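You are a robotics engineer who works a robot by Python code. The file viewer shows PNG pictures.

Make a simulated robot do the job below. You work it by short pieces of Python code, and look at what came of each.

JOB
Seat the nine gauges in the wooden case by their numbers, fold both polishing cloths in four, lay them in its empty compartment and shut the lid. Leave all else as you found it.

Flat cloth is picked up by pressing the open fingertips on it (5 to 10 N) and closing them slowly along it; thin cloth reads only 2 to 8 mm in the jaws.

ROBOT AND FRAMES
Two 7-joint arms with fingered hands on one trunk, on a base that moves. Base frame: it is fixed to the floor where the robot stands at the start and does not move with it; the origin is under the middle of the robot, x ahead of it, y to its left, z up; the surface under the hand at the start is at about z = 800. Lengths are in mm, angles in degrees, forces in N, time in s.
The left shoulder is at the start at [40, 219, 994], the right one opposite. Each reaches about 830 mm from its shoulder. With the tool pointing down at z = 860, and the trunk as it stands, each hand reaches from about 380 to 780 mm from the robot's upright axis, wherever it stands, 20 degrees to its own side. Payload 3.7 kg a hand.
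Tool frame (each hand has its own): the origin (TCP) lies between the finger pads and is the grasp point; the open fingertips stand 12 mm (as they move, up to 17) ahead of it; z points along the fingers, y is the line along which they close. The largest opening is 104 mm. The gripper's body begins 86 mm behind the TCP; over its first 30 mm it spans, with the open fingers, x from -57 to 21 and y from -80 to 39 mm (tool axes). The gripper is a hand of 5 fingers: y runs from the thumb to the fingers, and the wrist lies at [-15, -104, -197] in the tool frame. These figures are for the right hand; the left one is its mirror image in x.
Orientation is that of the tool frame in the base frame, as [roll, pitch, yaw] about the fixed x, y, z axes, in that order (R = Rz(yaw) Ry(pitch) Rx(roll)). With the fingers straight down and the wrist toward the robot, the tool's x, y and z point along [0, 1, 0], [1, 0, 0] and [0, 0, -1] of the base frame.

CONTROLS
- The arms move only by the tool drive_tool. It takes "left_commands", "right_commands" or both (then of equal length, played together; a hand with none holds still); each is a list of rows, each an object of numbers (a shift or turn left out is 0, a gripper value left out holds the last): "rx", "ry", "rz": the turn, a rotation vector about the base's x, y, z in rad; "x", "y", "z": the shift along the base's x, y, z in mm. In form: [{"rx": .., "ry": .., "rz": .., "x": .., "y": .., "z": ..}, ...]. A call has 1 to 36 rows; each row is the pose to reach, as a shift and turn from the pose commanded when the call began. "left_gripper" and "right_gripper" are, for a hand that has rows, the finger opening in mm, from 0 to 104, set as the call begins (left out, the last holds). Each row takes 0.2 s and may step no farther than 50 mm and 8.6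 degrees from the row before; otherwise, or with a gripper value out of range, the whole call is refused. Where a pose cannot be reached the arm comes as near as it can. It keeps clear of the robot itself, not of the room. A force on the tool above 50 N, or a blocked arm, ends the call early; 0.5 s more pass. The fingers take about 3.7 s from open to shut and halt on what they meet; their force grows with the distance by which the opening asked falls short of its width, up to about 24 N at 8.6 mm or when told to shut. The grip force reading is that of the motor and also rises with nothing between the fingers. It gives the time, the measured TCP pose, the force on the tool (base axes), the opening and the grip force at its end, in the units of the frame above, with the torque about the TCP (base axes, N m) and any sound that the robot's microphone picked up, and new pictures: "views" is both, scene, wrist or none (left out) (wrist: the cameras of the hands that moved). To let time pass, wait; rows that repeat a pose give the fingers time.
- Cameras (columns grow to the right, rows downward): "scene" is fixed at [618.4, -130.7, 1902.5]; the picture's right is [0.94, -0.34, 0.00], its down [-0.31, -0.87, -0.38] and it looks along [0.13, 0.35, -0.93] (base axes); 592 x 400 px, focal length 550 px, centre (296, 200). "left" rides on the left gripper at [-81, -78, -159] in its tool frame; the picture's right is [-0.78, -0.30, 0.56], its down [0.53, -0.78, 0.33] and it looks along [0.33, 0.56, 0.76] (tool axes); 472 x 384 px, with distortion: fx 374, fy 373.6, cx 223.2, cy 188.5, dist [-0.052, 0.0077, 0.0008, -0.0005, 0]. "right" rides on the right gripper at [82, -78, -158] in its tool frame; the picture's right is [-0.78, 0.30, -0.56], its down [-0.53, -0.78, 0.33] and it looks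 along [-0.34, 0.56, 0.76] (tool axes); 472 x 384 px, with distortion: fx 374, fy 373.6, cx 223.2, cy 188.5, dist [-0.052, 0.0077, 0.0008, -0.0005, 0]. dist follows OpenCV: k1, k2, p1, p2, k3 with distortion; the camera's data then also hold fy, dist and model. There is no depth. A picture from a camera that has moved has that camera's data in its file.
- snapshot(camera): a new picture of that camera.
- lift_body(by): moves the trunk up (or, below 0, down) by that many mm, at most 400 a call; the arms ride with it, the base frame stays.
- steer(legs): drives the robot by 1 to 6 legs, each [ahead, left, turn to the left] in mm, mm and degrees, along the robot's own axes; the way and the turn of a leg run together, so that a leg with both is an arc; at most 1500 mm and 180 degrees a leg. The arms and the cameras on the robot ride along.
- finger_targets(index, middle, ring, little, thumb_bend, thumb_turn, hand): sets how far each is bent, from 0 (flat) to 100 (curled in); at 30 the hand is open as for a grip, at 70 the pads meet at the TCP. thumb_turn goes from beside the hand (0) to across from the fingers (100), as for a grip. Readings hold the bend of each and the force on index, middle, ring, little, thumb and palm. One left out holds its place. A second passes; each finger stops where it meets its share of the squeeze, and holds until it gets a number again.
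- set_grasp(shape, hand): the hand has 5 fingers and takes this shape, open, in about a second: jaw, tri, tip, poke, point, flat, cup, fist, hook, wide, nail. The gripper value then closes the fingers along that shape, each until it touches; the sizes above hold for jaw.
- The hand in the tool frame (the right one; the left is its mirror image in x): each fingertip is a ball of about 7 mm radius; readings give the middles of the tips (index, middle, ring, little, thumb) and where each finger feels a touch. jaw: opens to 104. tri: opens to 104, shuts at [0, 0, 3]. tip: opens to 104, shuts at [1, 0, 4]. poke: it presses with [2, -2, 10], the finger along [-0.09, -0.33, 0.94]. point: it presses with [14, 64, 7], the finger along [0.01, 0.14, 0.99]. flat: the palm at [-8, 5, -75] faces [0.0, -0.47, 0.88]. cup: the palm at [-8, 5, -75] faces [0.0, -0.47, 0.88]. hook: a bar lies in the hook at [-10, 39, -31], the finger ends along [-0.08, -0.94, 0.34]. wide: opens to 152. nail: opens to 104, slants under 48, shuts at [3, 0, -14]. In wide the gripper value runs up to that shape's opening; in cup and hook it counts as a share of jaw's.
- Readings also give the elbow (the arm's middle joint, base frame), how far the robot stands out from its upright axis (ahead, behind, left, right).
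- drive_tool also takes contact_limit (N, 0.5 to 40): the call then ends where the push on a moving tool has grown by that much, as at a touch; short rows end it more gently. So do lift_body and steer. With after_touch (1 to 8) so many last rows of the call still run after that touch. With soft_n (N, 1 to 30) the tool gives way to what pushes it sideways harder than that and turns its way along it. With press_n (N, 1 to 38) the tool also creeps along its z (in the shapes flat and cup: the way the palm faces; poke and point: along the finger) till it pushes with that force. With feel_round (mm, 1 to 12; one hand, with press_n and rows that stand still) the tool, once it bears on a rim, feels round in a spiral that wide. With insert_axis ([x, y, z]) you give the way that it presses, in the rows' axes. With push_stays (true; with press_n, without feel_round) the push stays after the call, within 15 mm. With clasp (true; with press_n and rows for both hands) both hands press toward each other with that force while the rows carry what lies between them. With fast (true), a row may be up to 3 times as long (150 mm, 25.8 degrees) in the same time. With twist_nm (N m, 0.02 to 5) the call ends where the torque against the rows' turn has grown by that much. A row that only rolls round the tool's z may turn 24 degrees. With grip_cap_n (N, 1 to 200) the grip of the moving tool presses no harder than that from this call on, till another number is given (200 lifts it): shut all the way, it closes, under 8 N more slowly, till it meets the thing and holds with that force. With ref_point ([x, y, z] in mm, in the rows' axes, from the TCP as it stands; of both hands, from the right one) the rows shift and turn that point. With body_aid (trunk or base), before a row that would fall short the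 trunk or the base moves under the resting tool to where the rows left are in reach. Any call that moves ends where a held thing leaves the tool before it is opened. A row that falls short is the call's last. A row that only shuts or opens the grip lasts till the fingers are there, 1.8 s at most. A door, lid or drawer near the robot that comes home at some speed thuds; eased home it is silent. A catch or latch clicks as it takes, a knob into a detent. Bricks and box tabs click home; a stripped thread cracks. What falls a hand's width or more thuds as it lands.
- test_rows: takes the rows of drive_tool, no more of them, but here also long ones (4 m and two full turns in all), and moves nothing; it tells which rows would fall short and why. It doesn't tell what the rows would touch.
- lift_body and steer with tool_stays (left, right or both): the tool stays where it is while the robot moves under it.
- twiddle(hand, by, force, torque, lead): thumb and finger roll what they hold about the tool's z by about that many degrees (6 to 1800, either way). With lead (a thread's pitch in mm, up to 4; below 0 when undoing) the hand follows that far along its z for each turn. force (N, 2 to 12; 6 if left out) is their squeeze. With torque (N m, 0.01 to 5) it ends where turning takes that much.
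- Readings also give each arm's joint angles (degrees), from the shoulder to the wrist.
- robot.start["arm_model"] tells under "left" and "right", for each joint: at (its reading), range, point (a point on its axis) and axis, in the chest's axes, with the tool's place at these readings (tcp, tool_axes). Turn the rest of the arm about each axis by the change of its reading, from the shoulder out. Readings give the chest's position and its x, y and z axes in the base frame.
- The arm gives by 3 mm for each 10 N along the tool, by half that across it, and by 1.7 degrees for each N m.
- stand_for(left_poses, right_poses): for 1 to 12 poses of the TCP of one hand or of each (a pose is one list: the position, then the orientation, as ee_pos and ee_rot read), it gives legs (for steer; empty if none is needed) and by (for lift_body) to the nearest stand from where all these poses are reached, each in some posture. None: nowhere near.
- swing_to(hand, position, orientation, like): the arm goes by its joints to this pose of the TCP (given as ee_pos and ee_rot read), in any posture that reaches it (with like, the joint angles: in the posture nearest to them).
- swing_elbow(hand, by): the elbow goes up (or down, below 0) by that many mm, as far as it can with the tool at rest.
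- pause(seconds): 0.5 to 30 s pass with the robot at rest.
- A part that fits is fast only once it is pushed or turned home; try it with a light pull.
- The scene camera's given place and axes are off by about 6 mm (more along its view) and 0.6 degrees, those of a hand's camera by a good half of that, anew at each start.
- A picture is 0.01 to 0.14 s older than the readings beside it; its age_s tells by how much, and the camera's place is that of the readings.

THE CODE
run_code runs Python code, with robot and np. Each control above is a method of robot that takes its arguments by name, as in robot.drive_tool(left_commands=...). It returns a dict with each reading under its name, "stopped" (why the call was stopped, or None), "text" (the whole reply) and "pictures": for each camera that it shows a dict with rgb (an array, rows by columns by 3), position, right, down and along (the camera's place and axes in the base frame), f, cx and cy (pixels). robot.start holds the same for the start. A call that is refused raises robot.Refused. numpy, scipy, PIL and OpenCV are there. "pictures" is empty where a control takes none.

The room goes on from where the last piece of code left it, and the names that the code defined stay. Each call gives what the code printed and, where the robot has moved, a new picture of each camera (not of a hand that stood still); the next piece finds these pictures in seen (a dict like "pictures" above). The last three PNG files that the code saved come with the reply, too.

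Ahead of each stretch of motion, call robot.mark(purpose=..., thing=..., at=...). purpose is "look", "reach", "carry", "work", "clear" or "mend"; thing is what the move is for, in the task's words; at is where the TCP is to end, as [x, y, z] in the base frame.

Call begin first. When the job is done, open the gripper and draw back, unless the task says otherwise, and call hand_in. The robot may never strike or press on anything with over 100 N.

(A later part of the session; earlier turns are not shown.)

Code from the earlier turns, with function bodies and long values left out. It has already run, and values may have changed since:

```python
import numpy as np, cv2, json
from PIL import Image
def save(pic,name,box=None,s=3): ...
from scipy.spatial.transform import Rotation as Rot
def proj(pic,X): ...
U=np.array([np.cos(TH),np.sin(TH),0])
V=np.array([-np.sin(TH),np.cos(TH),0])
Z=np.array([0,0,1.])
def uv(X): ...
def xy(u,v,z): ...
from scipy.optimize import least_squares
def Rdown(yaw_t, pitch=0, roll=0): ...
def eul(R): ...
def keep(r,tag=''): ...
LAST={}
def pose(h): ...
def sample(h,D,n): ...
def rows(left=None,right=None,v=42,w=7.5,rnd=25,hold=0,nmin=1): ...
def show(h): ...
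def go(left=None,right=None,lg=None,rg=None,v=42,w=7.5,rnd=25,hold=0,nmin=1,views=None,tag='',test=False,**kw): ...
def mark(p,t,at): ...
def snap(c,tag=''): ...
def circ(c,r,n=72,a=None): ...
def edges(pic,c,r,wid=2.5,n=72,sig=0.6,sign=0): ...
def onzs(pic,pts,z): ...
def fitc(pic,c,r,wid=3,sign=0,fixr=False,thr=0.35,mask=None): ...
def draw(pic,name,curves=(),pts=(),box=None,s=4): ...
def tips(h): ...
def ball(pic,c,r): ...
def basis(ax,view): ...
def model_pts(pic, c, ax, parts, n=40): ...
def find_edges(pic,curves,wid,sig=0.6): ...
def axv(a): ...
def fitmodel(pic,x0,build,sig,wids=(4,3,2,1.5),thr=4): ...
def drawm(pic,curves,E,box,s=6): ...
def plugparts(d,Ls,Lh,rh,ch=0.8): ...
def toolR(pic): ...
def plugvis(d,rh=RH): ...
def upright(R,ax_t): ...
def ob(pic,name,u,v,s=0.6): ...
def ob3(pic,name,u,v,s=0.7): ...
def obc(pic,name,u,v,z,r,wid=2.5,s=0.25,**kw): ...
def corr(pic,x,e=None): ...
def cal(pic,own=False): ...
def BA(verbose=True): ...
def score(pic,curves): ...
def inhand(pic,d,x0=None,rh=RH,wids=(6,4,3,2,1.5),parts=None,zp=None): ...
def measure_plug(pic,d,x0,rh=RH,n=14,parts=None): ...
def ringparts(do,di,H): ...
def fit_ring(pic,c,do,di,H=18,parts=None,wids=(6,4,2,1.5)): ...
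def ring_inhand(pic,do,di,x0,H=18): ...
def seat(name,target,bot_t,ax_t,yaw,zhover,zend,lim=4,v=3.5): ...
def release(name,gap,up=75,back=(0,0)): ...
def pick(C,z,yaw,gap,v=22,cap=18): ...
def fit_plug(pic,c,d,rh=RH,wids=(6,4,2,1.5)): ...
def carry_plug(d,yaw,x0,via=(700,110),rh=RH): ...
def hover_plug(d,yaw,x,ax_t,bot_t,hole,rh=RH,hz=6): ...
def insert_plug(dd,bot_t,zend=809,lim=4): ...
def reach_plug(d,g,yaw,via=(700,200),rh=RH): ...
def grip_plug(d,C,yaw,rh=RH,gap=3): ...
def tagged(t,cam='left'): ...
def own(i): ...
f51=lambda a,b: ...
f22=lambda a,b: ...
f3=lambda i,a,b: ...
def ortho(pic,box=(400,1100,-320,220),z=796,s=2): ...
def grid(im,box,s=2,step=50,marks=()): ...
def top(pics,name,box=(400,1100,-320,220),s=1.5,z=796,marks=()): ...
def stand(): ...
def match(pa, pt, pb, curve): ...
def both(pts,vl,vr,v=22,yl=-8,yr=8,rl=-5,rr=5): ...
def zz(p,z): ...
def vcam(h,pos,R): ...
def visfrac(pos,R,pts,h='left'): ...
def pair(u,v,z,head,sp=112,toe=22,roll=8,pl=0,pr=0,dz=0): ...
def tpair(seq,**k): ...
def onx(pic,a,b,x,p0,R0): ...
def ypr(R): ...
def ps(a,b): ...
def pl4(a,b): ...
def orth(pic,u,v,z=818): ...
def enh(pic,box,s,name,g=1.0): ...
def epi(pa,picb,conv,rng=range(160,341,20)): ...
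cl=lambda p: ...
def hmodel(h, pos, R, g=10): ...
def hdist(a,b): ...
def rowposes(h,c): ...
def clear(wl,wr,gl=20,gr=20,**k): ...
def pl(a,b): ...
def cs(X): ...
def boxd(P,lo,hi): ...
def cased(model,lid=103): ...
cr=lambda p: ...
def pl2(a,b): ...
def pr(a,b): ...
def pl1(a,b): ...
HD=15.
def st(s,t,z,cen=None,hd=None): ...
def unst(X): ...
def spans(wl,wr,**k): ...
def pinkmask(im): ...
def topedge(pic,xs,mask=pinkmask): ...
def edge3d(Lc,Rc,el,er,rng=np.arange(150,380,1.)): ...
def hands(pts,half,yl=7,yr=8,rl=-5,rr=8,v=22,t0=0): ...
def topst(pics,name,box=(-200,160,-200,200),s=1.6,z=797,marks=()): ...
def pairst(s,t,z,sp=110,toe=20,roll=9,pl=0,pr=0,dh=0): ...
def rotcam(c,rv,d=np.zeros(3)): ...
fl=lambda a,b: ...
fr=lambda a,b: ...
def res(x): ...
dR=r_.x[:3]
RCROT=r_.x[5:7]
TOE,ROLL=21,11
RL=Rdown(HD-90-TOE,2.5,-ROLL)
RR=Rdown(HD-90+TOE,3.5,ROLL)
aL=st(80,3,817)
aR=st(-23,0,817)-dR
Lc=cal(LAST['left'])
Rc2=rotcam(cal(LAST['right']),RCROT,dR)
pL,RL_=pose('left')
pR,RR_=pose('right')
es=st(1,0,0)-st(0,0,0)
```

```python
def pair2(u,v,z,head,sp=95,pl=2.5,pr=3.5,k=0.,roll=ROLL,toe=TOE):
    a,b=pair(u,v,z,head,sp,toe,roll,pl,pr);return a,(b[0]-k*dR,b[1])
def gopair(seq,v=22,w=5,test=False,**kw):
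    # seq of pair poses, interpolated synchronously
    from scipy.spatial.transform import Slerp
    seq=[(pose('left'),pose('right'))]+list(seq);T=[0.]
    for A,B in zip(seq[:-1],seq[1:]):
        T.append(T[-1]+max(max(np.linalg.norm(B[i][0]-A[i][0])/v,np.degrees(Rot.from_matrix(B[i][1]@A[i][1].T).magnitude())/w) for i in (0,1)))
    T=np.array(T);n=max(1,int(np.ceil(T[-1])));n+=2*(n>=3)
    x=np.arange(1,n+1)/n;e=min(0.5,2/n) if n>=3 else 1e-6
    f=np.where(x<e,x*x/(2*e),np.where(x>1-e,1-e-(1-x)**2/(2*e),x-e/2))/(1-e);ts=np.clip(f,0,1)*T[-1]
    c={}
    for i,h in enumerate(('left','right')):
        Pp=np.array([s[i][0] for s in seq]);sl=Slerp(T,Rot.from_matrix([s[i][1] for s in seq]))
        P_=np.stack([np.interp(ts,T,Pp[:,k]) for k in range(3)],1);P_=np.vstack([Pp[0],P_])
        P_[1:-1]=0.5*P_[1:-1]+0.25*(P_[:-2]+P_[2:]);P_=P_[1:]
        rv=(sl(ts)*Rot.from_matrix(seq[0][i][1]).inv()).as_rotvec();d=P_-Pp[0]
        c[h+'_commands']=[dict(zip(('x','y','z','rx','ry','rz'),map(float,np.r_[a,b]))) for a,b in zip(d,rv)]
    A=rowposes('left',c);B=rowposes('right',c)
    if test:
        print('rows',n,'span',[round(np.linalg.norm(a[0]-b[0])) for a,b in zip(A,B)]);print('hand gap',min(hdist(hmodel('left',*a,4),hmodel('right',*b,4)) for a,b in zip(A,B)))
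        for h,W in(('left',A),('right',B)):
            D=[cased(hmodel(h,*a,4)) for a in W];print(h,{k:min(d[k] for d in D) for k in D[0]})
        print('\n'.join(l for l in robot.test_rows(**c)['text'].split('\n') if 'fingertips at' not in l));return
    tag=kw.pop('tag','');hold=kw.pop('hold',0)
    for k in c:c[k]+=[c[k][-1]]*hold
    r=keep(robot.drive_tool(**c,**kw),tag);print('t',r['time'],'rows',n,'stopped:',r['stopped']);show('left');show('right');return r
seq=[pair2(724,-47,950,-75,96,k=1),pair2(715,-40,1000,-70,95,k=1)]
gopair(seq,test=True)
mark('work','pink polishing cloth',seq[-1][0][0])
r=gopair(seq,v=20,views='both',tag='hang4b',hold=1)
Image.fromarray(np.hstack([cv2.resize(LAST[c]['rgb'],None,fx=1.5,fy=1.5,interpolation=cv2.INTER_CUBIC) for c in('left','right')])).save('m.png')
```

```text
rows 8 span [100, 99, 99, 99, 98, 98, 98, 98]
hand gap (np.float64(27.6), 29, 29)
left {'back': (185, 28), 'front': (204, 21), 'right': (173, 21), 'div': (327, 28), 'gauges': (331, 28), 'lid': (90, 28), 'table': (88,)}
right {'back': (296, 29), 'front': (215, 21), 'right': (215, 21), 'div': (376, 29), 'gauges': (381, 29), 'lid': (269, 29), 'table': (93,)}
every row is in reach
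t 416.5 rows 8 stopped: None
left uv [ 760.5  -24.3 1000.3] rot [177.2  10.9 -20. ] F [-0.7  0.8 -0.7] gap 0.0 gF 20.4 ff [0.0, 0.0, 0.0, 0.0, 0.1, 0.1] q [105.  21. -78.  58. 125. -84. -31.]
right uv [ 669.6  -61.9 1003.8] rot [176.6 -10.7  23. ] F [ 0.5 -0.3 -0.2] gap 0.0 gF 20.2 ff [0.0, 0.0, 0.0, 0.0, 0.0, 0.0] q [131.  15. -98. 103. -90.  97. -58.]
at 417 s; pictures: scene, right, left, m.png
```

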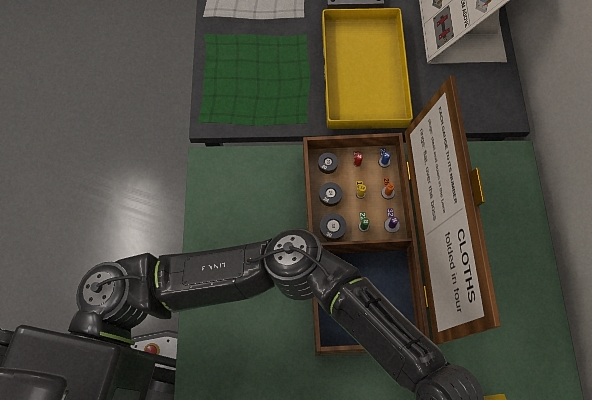

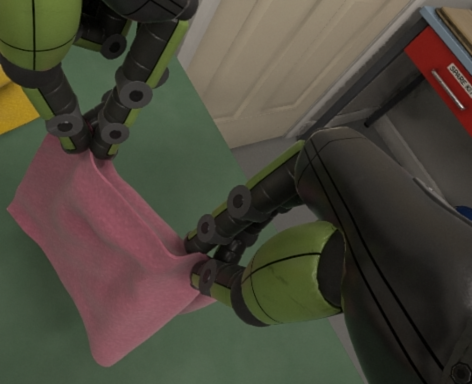

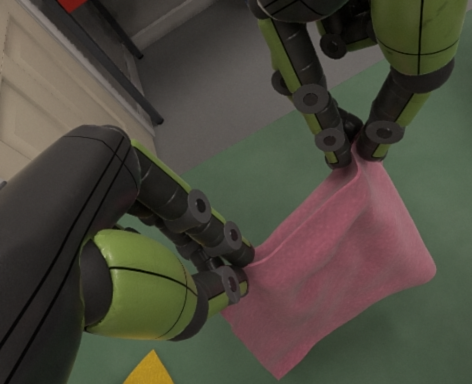

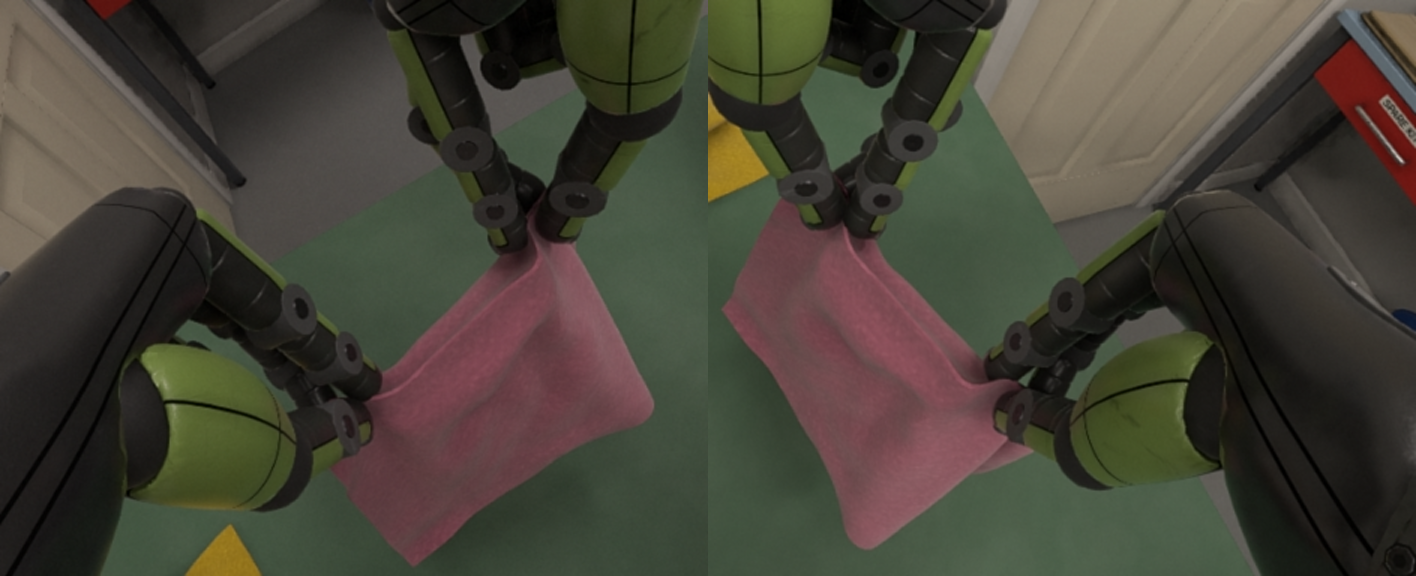

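```python
for u_,v_,z_,roll,toe,p_ in [(812,290,850,11,21,3),(812,290,845,11,21,3),(812,290,840,11,21,3),(812,292,845,8,25,3),(815,292,842,6,28,5),(815,292,845,11,21,10)]:
    a,b=pair2(u_,v_,z_,2,95,p_,p_,0,roll,toe)
    ca_,cb_=cased(hmodel('left',*a,20)),cased(hmodel('right',*b,20))
    print((u_,v_,z_,roll,toe,p_),'L',{k:ca_[k] for k in('back','div','gauges','lid')},'R',{k:cb_[k] for k in('back','right','lid')},hdist(hmodel('left',*a,20),hmodel('right',*b,20)))
seq=[pair2(650,100,1040,-35,95,k=.5),pair2(608,230,1040,-5,95,0,0),pair2(604,287,1010,2,95,-4,-4)]
gopair(seq,v=26,w=5,test=True)
```

```text
(812, 290, 850, 11, 21, 3) L {'back': (1, 5), 'div': (14, 13), 'gauges': (18, 13), 'lid': (6, 5)} R {'back': (1, 5), 'right': (9, 16), 'lid': (6, 5)} (np.float64(24.7), 29, 29)
(812, 290, 845, 11, 21, 3) L {'back': (-4, 5), 'div': (10, 13), 'gauges': (13, 16), 'lid': (5, 5)} R {'back': (-4, 5), 'right': (4, 16), 'lid': (4, 5)} (np.float64(24.7), 29, 29)
(812, 290, 840, 11, 21, 3) L {'back': (-8, 5), 'div': (7, 13), 'gauges': (8, 16), 'lid': (4, 5)} R {'back': (-8, 5), 'right': (-1, 16), 'lid': (4, 5)} (np.float64(24.7), 29, 29)
(812, 292, 845, 8, 25, 3) L {'back': (-3, 5), 'div': (12, 13), 'gauges': (16, 16), 'lid': (6, 5)} R {'back': (-3, 5), 'right': (7, 16), 'lid': (5, 5)} (np.float64(22.4), 29, 29)
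(815, 292, 842, 6, 28, 5) L {'back': (-4, 5), 'div': (11, 13), 'gauges': (14, 16), 'lid': (5, 5)} R {'back': (-4, 5), 'right': (7, 16), 'lid': (4, 5)} (np.float64(28.6), 29, 29)
(815, 292, 845, 11, 21, 10) L {'back': (1, 5), 'div': (7, 13), 'gauges': (11, 13), 'lid': (8, 5)} R {'back': (1, 5), 'right': (3, 16), 'lid': (7, 5)} (np.float64(39.6), 29, 29)
rows 18 span [98, 96, 95, 94, 94, 94, 95, 96, 96, 95, 93, 93, 93, 94, 95, 95, 95, 95]
hand gap (np.float64(8.8), 29, 29)
left {'back': (225, 1), 'front': (129, 1), 'right': (152, 1), 'div': (142, 1), 'gauges': (146, 1), 'lid': (128, 28), 'table': (195,)}
right {'back': (257, 5), 'front': (129, 1), 'right': (137, 1), 'div': (191, 0), 'gauges': (197, 0), 'lid': (243, 5), 'table': (198,)}
every row is in reach
at 418 s; pictures: scene
```

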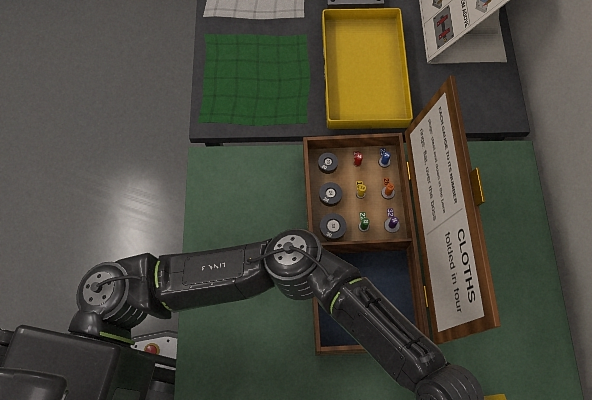

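```python
seq=[pair2(650,100,1040,-35,95,k=.5),pair2(608,230,1040,-5,95),pair2(606,288,1015,2,95)]
seq2=[pair2(612,288,960,2,95),pair2(635,288,922,2,95),pair2(672,288,908,2,95),pair2(740,289,898,2,95),pair2(785,290,876,2,95,4,4),pair2(802,290,848,2,95,5,5)]
gopair(seq+seq2,v=48,w=8,test=True)
gopair(seq,v=26,w=5,test=True)
```

```text
rows 18 span [97, 95, 94, 94, 95, 95, 94, 93, 94, 95, 95, 95, 95, 95, 95, 95, 95, 95]
hand gap (np.float64(22.9), 29, 29)
left {'back': (10, 5), 'front': (24, 18), 'right': (124, 4), 'div': (12, 13), 'gauges': (16, 16), 'lid': (21, 5), 'table': (41,)}
right {'back': (9, 5), 'front': (24, 18), 'right': (7, 16), 'div': (121, 2), 'gauges': (126, 2), 'lid': (20, 5), 'table': (41,)}
every row is in reach
rows 18 span [98, 96, 95, 94, 94, 94, 95, 96, 96, 95, 94, 93, 93, 94, 95, 95, 95, 95]
hand gap (np.float64(22.8), 29, 29)
left {'back': (225, 1), 'front': (134, 1), 'right': (152, 1), 'div': (146, 1), 'gauges': (151, 1), 'lid': (128, 28), 'table': (195,)}
right {'back': (262, 3), 'front': (134, 1), 'right': (142, 1), 'div': (194, 0), 'gauges': (200, 0), 'lid': (247, 5), 'table': (198,)}
every row is in reach
at 418 s; pictures: scene
```

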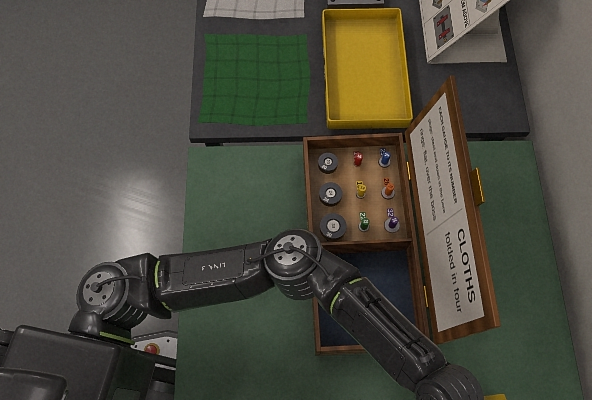

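```python
mark('carry','pink polishing cloth',seq2[-1][0][0])
r=gopair(seq,v=24,w=4.6,views='both',tag='front2',hold=1)
Image.fromarray(np.hstack([cv2.resize(LAST[c]['rgb'],None,fx=1.5,fy=1.5,interpolation=cv2.INTER_CUBIC) for c in('left','right')])).save('m.png')
save(LAST['scene'],'s.png',(225,220,435,380),5)
```

```text
t 422.6 rows 19 stopped: None
left uv [ 603.1  336.8 1014.9] rot [177.9  10.9  52.2] F [-0.4 -0.8 -0.3] gap 0.0 gF 20.2 ff [0.0, 0.1, 0.1, 0.0, 0.0, 0.0] q [126.  96. -72. 124. 109. -95.  33.]
right uv [ 608.3  240.6 1016.1] rot [176.2 -11.1  95.3] F [0.5 1.4 0.1] gap 0.0 gF 19.7 ff [0.1, 0.0, 0.1, 0.1, 0.0, 0.0] q [ 129.   -9.  -86.   86.  -85.   62. -107.]
at 423 s; pictures: scene, right, left, m.png, s.png
```

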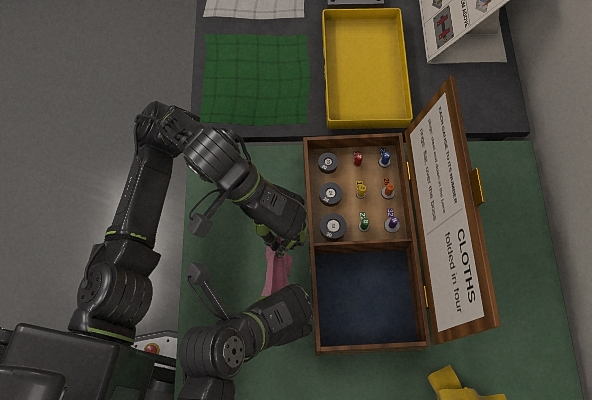

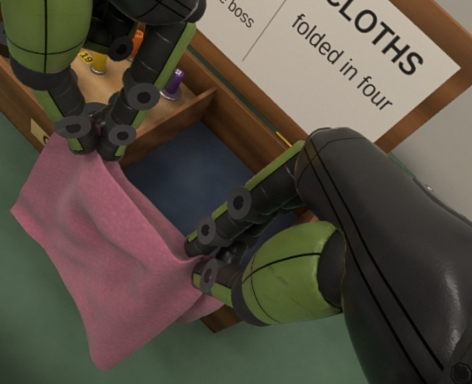

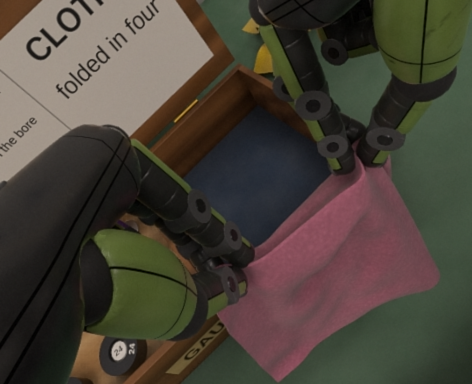

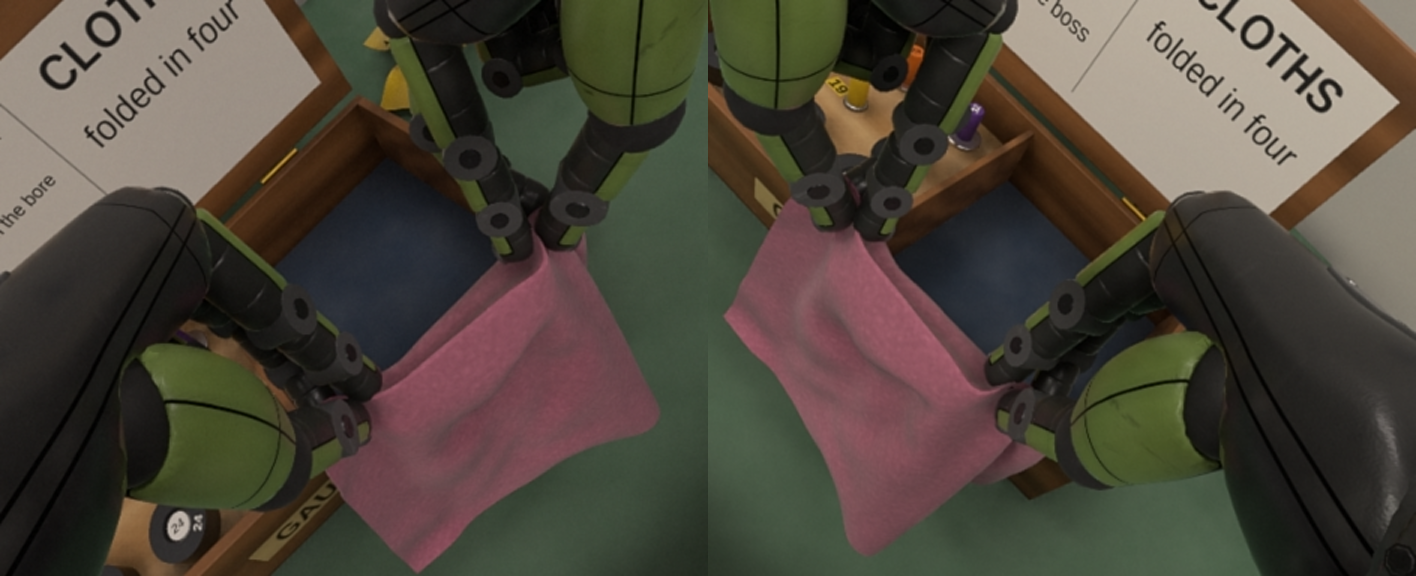

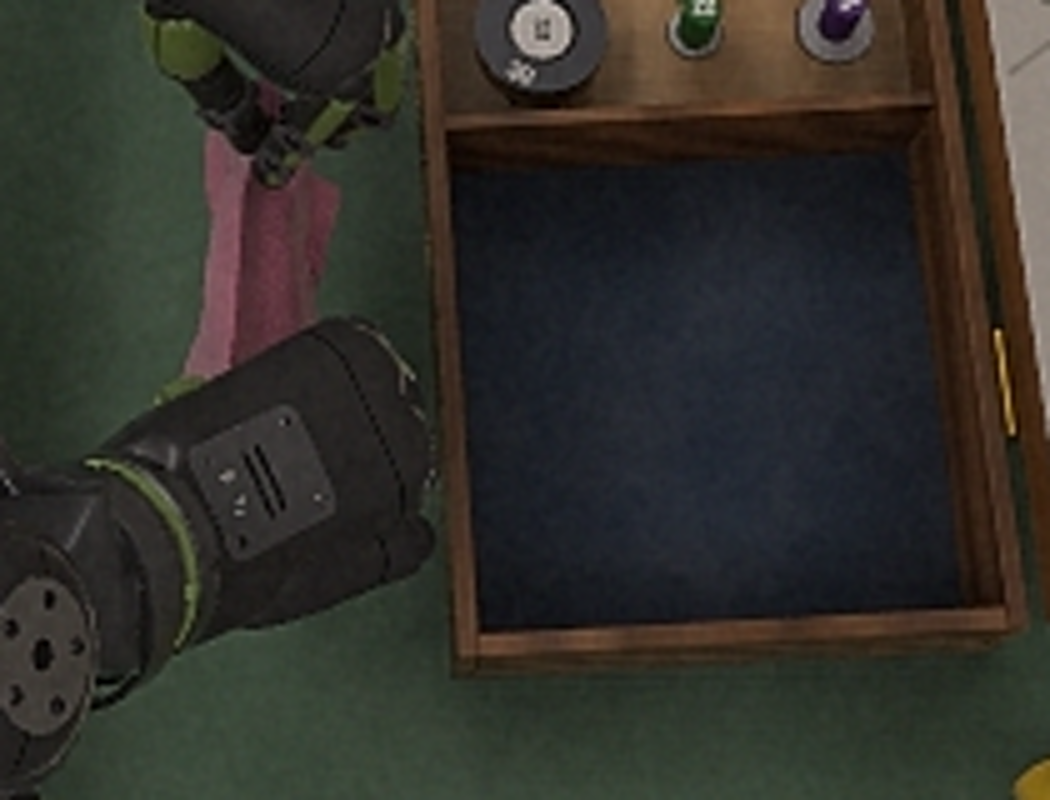

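```python
def handoff(name='o.png'):
    Lc=cal(LAST['left']);Rc=rotcam(cal(LAST['right']),RCROT);tl=np.array(tips('left'))[[0,1,4]];tr=np.array(tips('right'))[[0,1,4]]
    a_=draw(Lc,None,pts=[proj(Lc,t)[0] for t in np.r_[tl,tr]],box=(150,20,472,340),s=2.2)
    b_=draw(Rc,None,pts=[proj(Rc,t)[0] for t in np.r_[tl,tr]],box=(0,20,322,340),s=2.2)
    Image.fromarray(np.hstack([a_,b_])).save(name)
r=gopair(seq2[:-1],v=17,w=4,views='both',tag='sweep2')
handoff()
save(LAST['scene'],'s.png',(285,230,435,360),7)
```

```text
t 428.2 rows 18 stopped: None
left uv [783.8 337.2 875. ] rot [175.9  10.7  51.5] F [-0.4  0.7 -0.2] gap 0.0 gF 19.9 ff [0.1, 0.1, 0.0, 0.0, 0.0, 0.0] q [108.  86. -97. 105.  93. -58.  17.]
right uv [786.6 241.9 875.5] rot [176.3 -11.   95.3] F [-0.1 -0.4 -0.1] gap 0.0 gF 20.0 ff [0.0, 0.0, 0.0, 0.0, 0.1, 0.0] q [ 102.  -21.  -94.   51.  -95.   52. -134.]
at 428 s; pictures: scene, right, left, o.png, s.png
```

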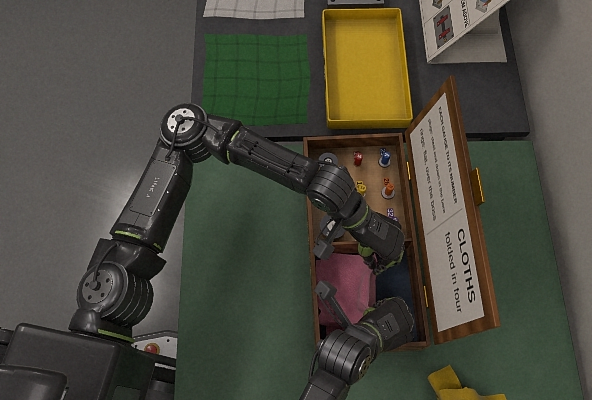

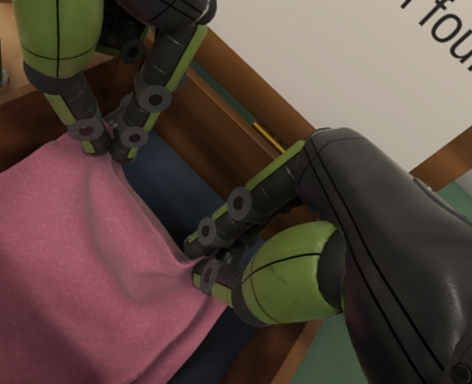

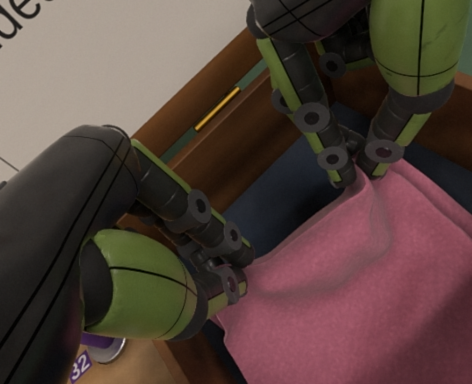

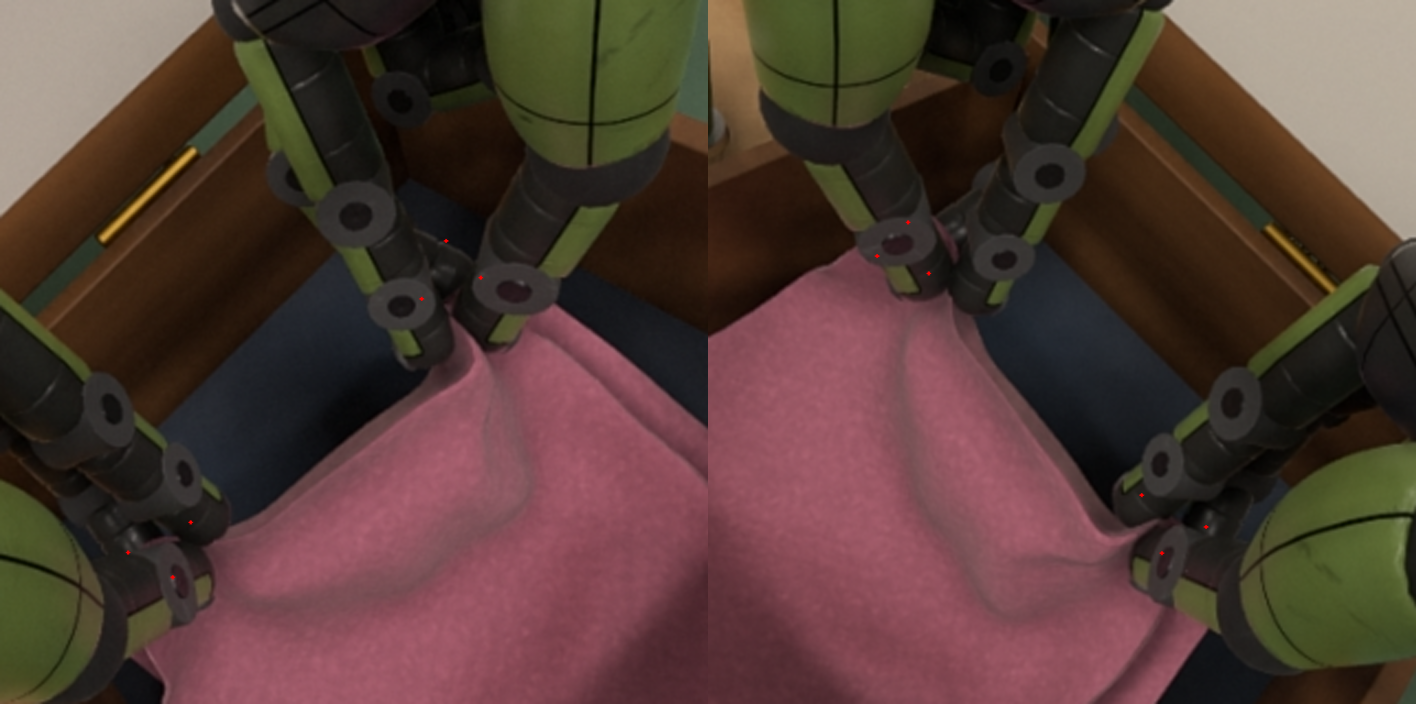

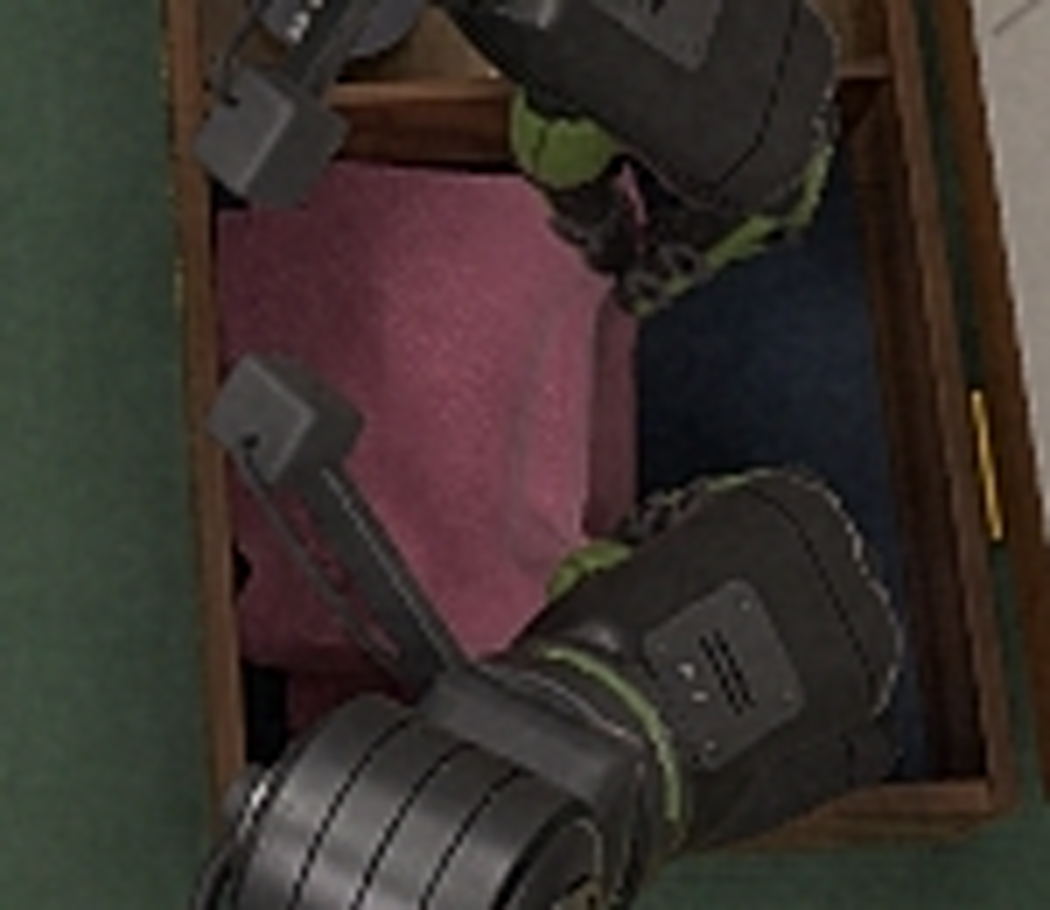

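```python
Lc=cal(LAST['left']);Rc=cal(LAST['right']);tl=np.array(tips('left'))[[0,4]];tr=np.array(tips('right'))[[0,4]]
obsL={'own':[fl(203,518),fl(190,582)],'oth':[fl(430,343),fl(485,322)]}
obsR={'own':[fr(1140,502),fr(1155,562)],'oth':[fr(975,288),fr(918,272)]}
r_=least_squares(res,np.zeros(7));print(r_.fun.round(1));dR2=r_.x[:3];print(uv(dR2),np.degrees(r_.x[3:]))
for u_,v_,z_,p_ in [(812,288,862,12),(812,288,852,12),(816,288,852,16),(820,288,854,20)]:
    a,b=pair2(u_,v_,z_,2,95,p_,p_,0,9,21)
    ca_,cb_=cased(hmodel('left',*a,18)),cased(hmodel('right',*b,18))
    print((u_,v_,z_,p_),'L',{k:ca_[k] for k in('back','div','gauges','lid')},'R',{k:cb_[k] for k in('back','right','lid')},hdist(hmodel('left',*a,20),hmodel('right',*b,20)))
Sc=cal(LAST['scene']);top([Sc],'t2.png',(650,880,170,400),4,z=815)
```

```text
[ 0.8  1.6 -1.5 -2.6 -0.8  0.6  1.5  0.5 -0.5  0.1  1.9 -0.7 -1.9  0.7  0.6  0.  -0.2  1.  -0.4]
[-5.3  9.2 -3.6] [-0.  -1.   0.   1.2]
(812, 288, 862, 12) L {'back': (9, 3), 'div': (25, 13), 'gauges': (29, 13), 'lid': (17, 5)} R {'back': (8, 3), 'right': (18, 13), 'lid': (16, 5)} (np.float64(31.6), 29, 29)
(812, 288, 852, 12) L {'back': (9, 3), 'div': (17, 13), 'gauges': (20, 16), 'lid': (15, 5)} R {'back': (8, 3), 'right': (10, 13), 'lid': (14, 5)} (np.float64(31.6), 29, 29)
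(816, 288, 852, 16) L {'back': (6, 3), 'div': (16, 13), 'gauges': (19, 16), 'lid': (14, 5)} R {'back': (5, 3), 'right': (9, 13), 'lid': (14, 5)} (np.float64(39.3), 29, 29)
(820, 288, 854, 20) L {'back': (3, 3), 'div': (16, 13), 'gauges': (20, 13), 'lid': (14, 5)} R {'back': (2, 3), 'right': (9, 13), 'lid': (14, 5)} (np.float64(46.5), 29, 29)
at 428 s; pictures: t2.png
```

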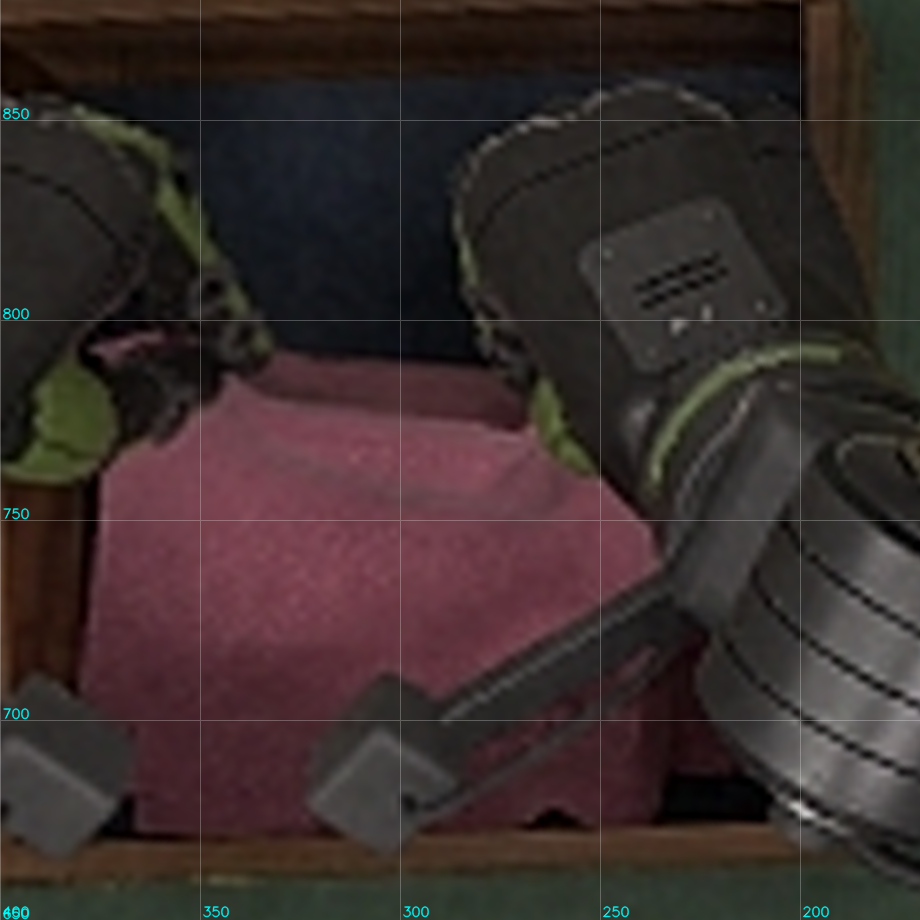

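```python
def pair3(u,v,z,p,sp=94):
    a,b=pair(u,v,z,2,sp,21,9,p,p);return a,(b[0]-dR2,b[1])
seq3=[pair3(806,288,868,9),pair3(813,287,852,13)]
gopair(seq3,v=10,w=3,test=True)
r=gopair(seq3,v=10,w=3,views='both',tag='down2',contact_limit=3)
Image.fromarray(np.hstack([cv2.resize(LAST[c]['rgb'],None,fx=1.5,fy=1.5,interpolation=cv2.INTER_CUBIC) for c in('left','right')])).save('m.png')
Sc=cal(LAST['scene']);top([Sc],'t2.png',(650,880,170,400),4,z=812)
```

```text
rows 7 span [96, 98, 101, 103, 103, 104, 104]
hand gap (np.float64(27.7), 29, 29)
left {'back': (13, 5), 'front': (80, 21), 'right': (121, 2), 'div': (17, 13), 'gauges': (20, 16), 'lid': (18, 5), 'table': (46,)}
right {'back': (7, 3), 'front': (84, 21), 'right': (8, 13), 'div': (124, 2), 'gauges': (129, 2), 'lid': (13, 5), 'table': (49,)}
every row is in reach
t 430.5 rows 7 stopped: stopped in row 6 (right hand): the force on the tool changed by as much as was asked; the commanded pose now lies on the row's line, as far along as the tool got
left uv [807.5 334.2 862. ] rot [169.2   9.3  50.9] F [-0.8 -1.7 -0.2] gap 0.0 gF 19.8 ff [0.1, 0.1, 0.0, 0.1, 0.0, 0.1] q [105.  86. -99. 106.  88. -48.  18.]
right uv [814.7 232.2 864.8] rot [169.2  -9.   96. ] F [1.  2.3 0. ] gap 0.0 gF 19.8 ff [0.1, 0.0, 0.0, 0.1, 0.1, 0.0] q [  99.  -19.  -95.   53. -106.   46. -130.]
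at 430 s; pictures: scene, right, left, m.png, t2.png
```

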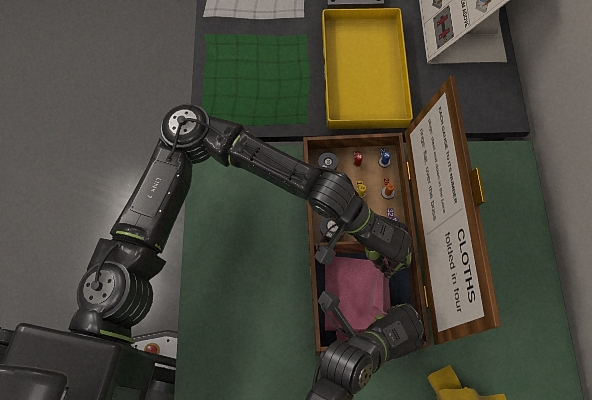

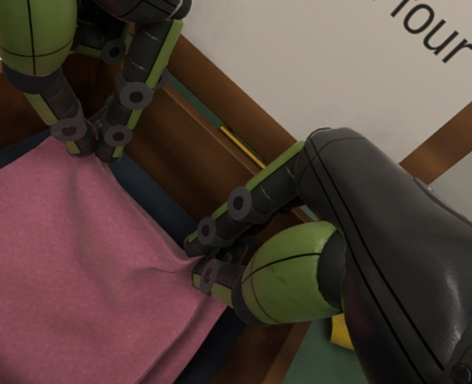

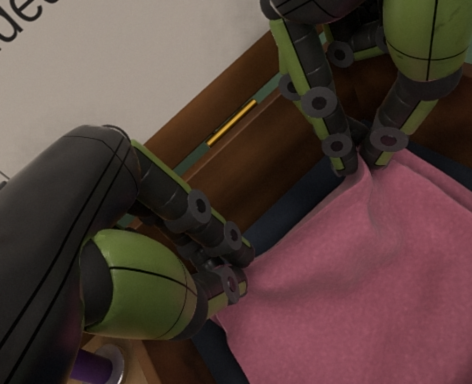

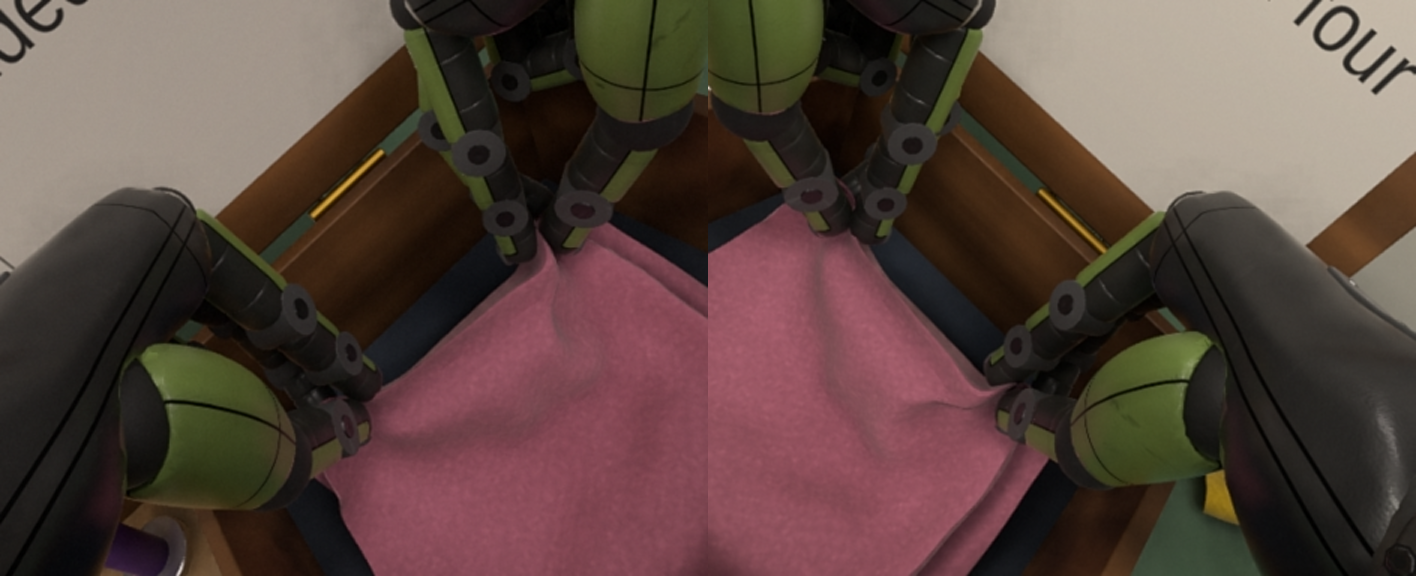

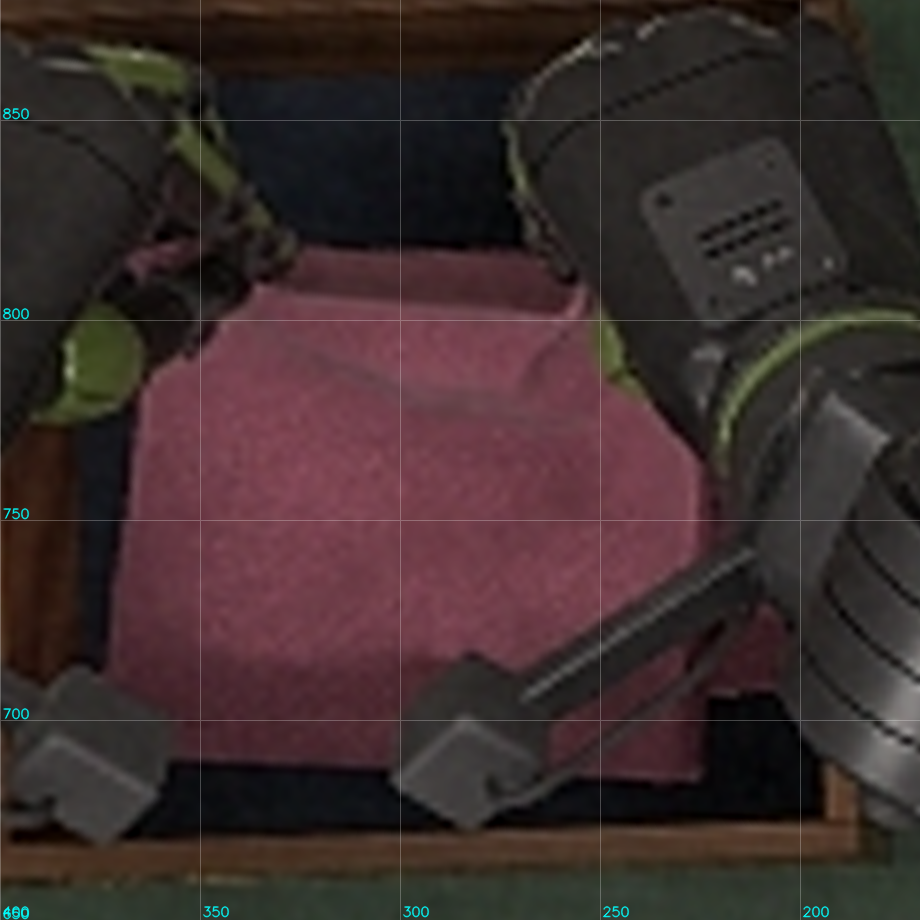

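```python
r=gopair([pair3(812,287,851,13,89)],v=9,w=3,contact_limit=3)
pl_,pr_=pose('left'),pose('right')
mark('clear','pink polishing cloth',pl_[0]+Z*100)
r=go(left=[pl_],right=[pr_],lg=16,rg=16,hold=2,views='wrist',tag='rel2')
Image.fromarray(np.hstack([cv2.resize(LAST[c]['rgb'],None,fx=1.5,fy=1.5,interpolation=cv2.INTER_CUBIC) for c in('left','right')])).save('m.png')
```

```text
t 431.6 rows 2 stopped: None
left uv [810.1 332.2 851.5] rot [166.4   8.6  50.5] F [-0.5 -0.3 -0.1] gap 0.0 gF 19.4 ff [0.2, 0.1, 0.0, 0.1, 0.1, 0.1] q [ 103.   87. -100.  108.   85.  -42.   19.]
right uv [818.6 232.9 855.2] rot [166.6  -8.7  96.8] F [0.1 0.4 0. ] gap 0.0 gF 19.9 ff [0.0, 0.0, 0.0, 0.1, 0.0, 0.0] q [  96.  -18.  -93.   55. -113.   45. -128.]
t 432.9 rows 3 stopped: None {}
left uv [810.4 332.1 851. ] rot [166.4   8.6  50.5] F [-0.1  0.3 -0.1] gap 16.8 gF 0.0 ff [0.0, 0.0, 0.0, 0.0, 0.0, 0.1] q [ 103.   87. -100.  108.   85.  -42.   19.]
right uv [819.  232.7 854.8] rot [166.6  -8.7  96.9] F [-0.2 -0.4  0.1] gap 15.8 gF 0.1 ff [0.0, 0.0, 0.0, 0.0, 0.0, 0.1] q [  96.  -18.  -93.   55. -113.   45. -128.]
at 433 s; pictures: scene, right, left, m.png
```

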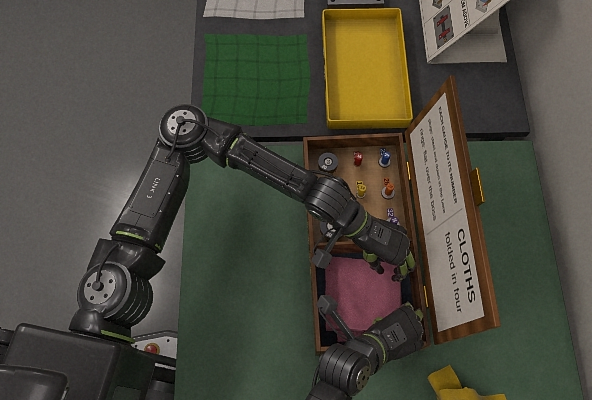

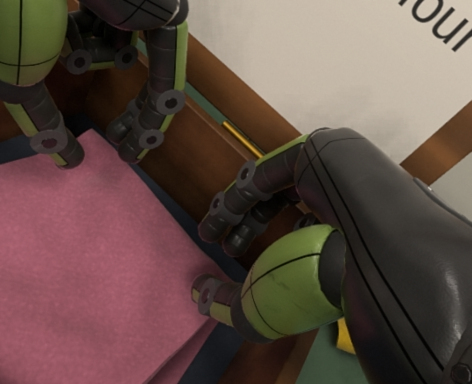

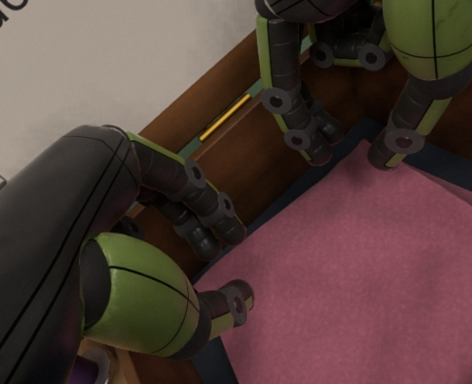

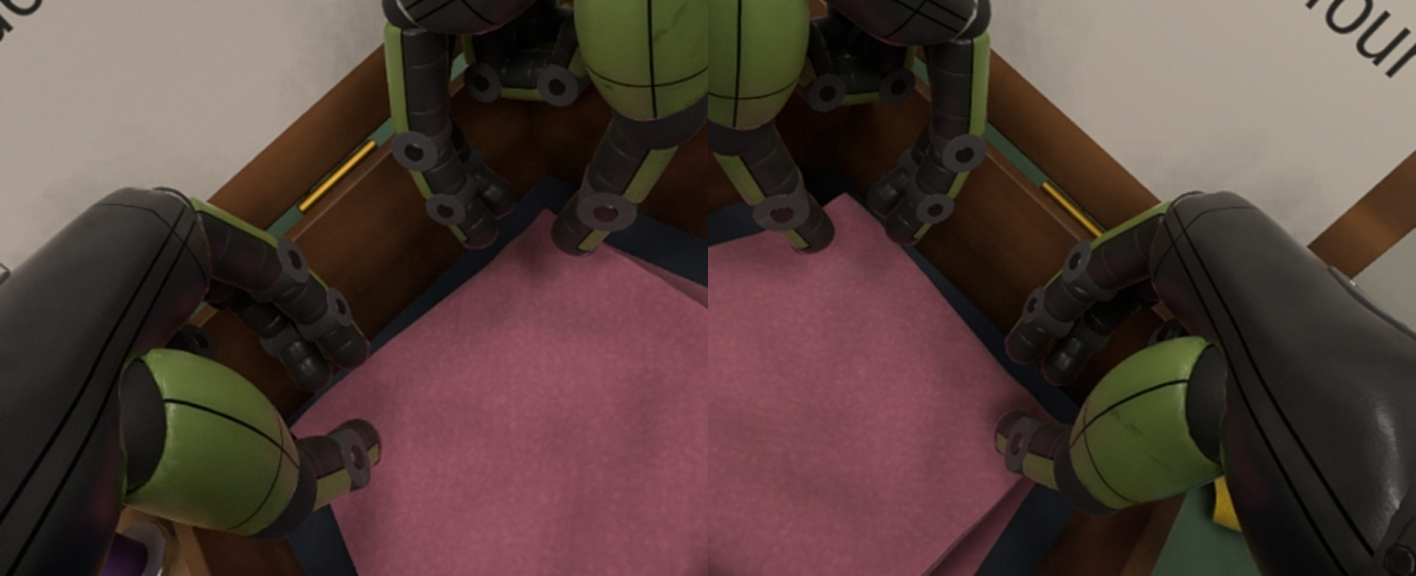

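```python
pl_,pr_=pose('left'),pose('right')
wl=[(pl_[0]+Z*50-U*8+V*3,pl_[1],16),(xy(765,335,965),Rdown(-50,0,-3),30)]
wr=[(pr_[0]+Z*50-U*8-V*3,pr_[1],16),(xy(800,150,950),Rdown(18,10,10),36),(xy(850,-20,950),Rdown(0,10,5),40)]
clear(wl,wr,16,16);go(left=wl,right=wr,test=True)
c=rows(wl,wr)
for h in('left','right'):
    D=[cased(hmodel(h,*a,16)) for a in rowposes(h,c)];print(h,{k:min(d[k] for d in D) for k in D[0]})
```

```text
hand gap min (np.float64(40.1), 29, 29) rows 11
every row is in reach
left fingertips at the last pose, as now bent (base frame): [[828.0, 57.0, 962.0], [844.0, 63.0, 961.0], [855.0, 91.0, 1019.0], [865.0, 96.0, 1025.0], [825.0, 89.0, 962.0]]
right fingertips at the last pose, as now bent (base frame): [[817.0, -286.0, 949.0], [813.0, -302.0, 948.0], [775.0, -311.0, 1001.0], [769.0, -322.0, 1006.0], [786.0, -283.0, 944.0]]
left {'back': (11, 3), 'front': (79, 21), 'right': (118, 2), 'div': (22, 13), 'gauges': (25, 16), 'lid': (18, 5), 'table': (49,)}
right {'back': (5, 3), 'front': (88, 21), 'right': (15, 13), 'div': (131, 2), 'gauges': (136, 2), 'lid': (14, 5), 'table': (55,)}
at 433 s; pictures: scene
```

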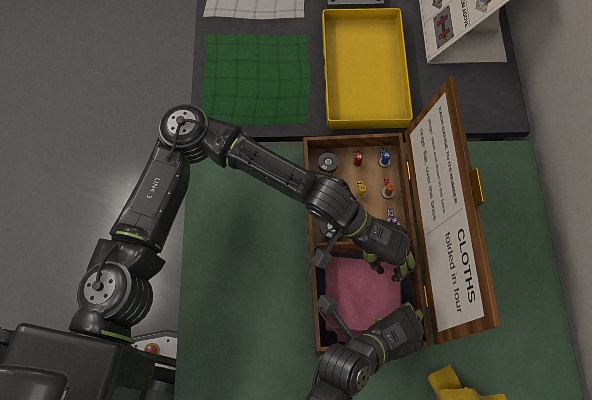

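```python
r=go(left=wl,right=wr,views='both',tag='pk_done')
S=LAST['scene'];L=LAST['left'];Sc=cal(S);Lc=cal(L)
top([Lc,Sc],'t2.png',(650,880,170,400),3,z=812)
enh(L,(230,130,472,384),4,'l.png')
```

```text
t 435.6 rows 11 stopped: None {}
left uv [764.8 335.4 965.9] rot [179.8   3.   21.3] F [ 0.   0.8 -0.3] gap 16.8 gF 0.0 ff [0.0, 0.0, 0.0, 0.1, 0.0, 0.1] q [116.  76. -90.  91. 112. -81. -18.]
right uv [850.5 -19.7 950.3] rot [169.7  -4.9  72.1] F [-0.4 -0.3  0.2] gap 15.8 gF 0.1 ff [0.1, 0.0, 0.0, 0.1, 0.0, 0.0] q [ 108.   10.  -92.   73. -109.   63. -121.]
at 436 s; pictures: scene, right, left, t2.png, l.png
```

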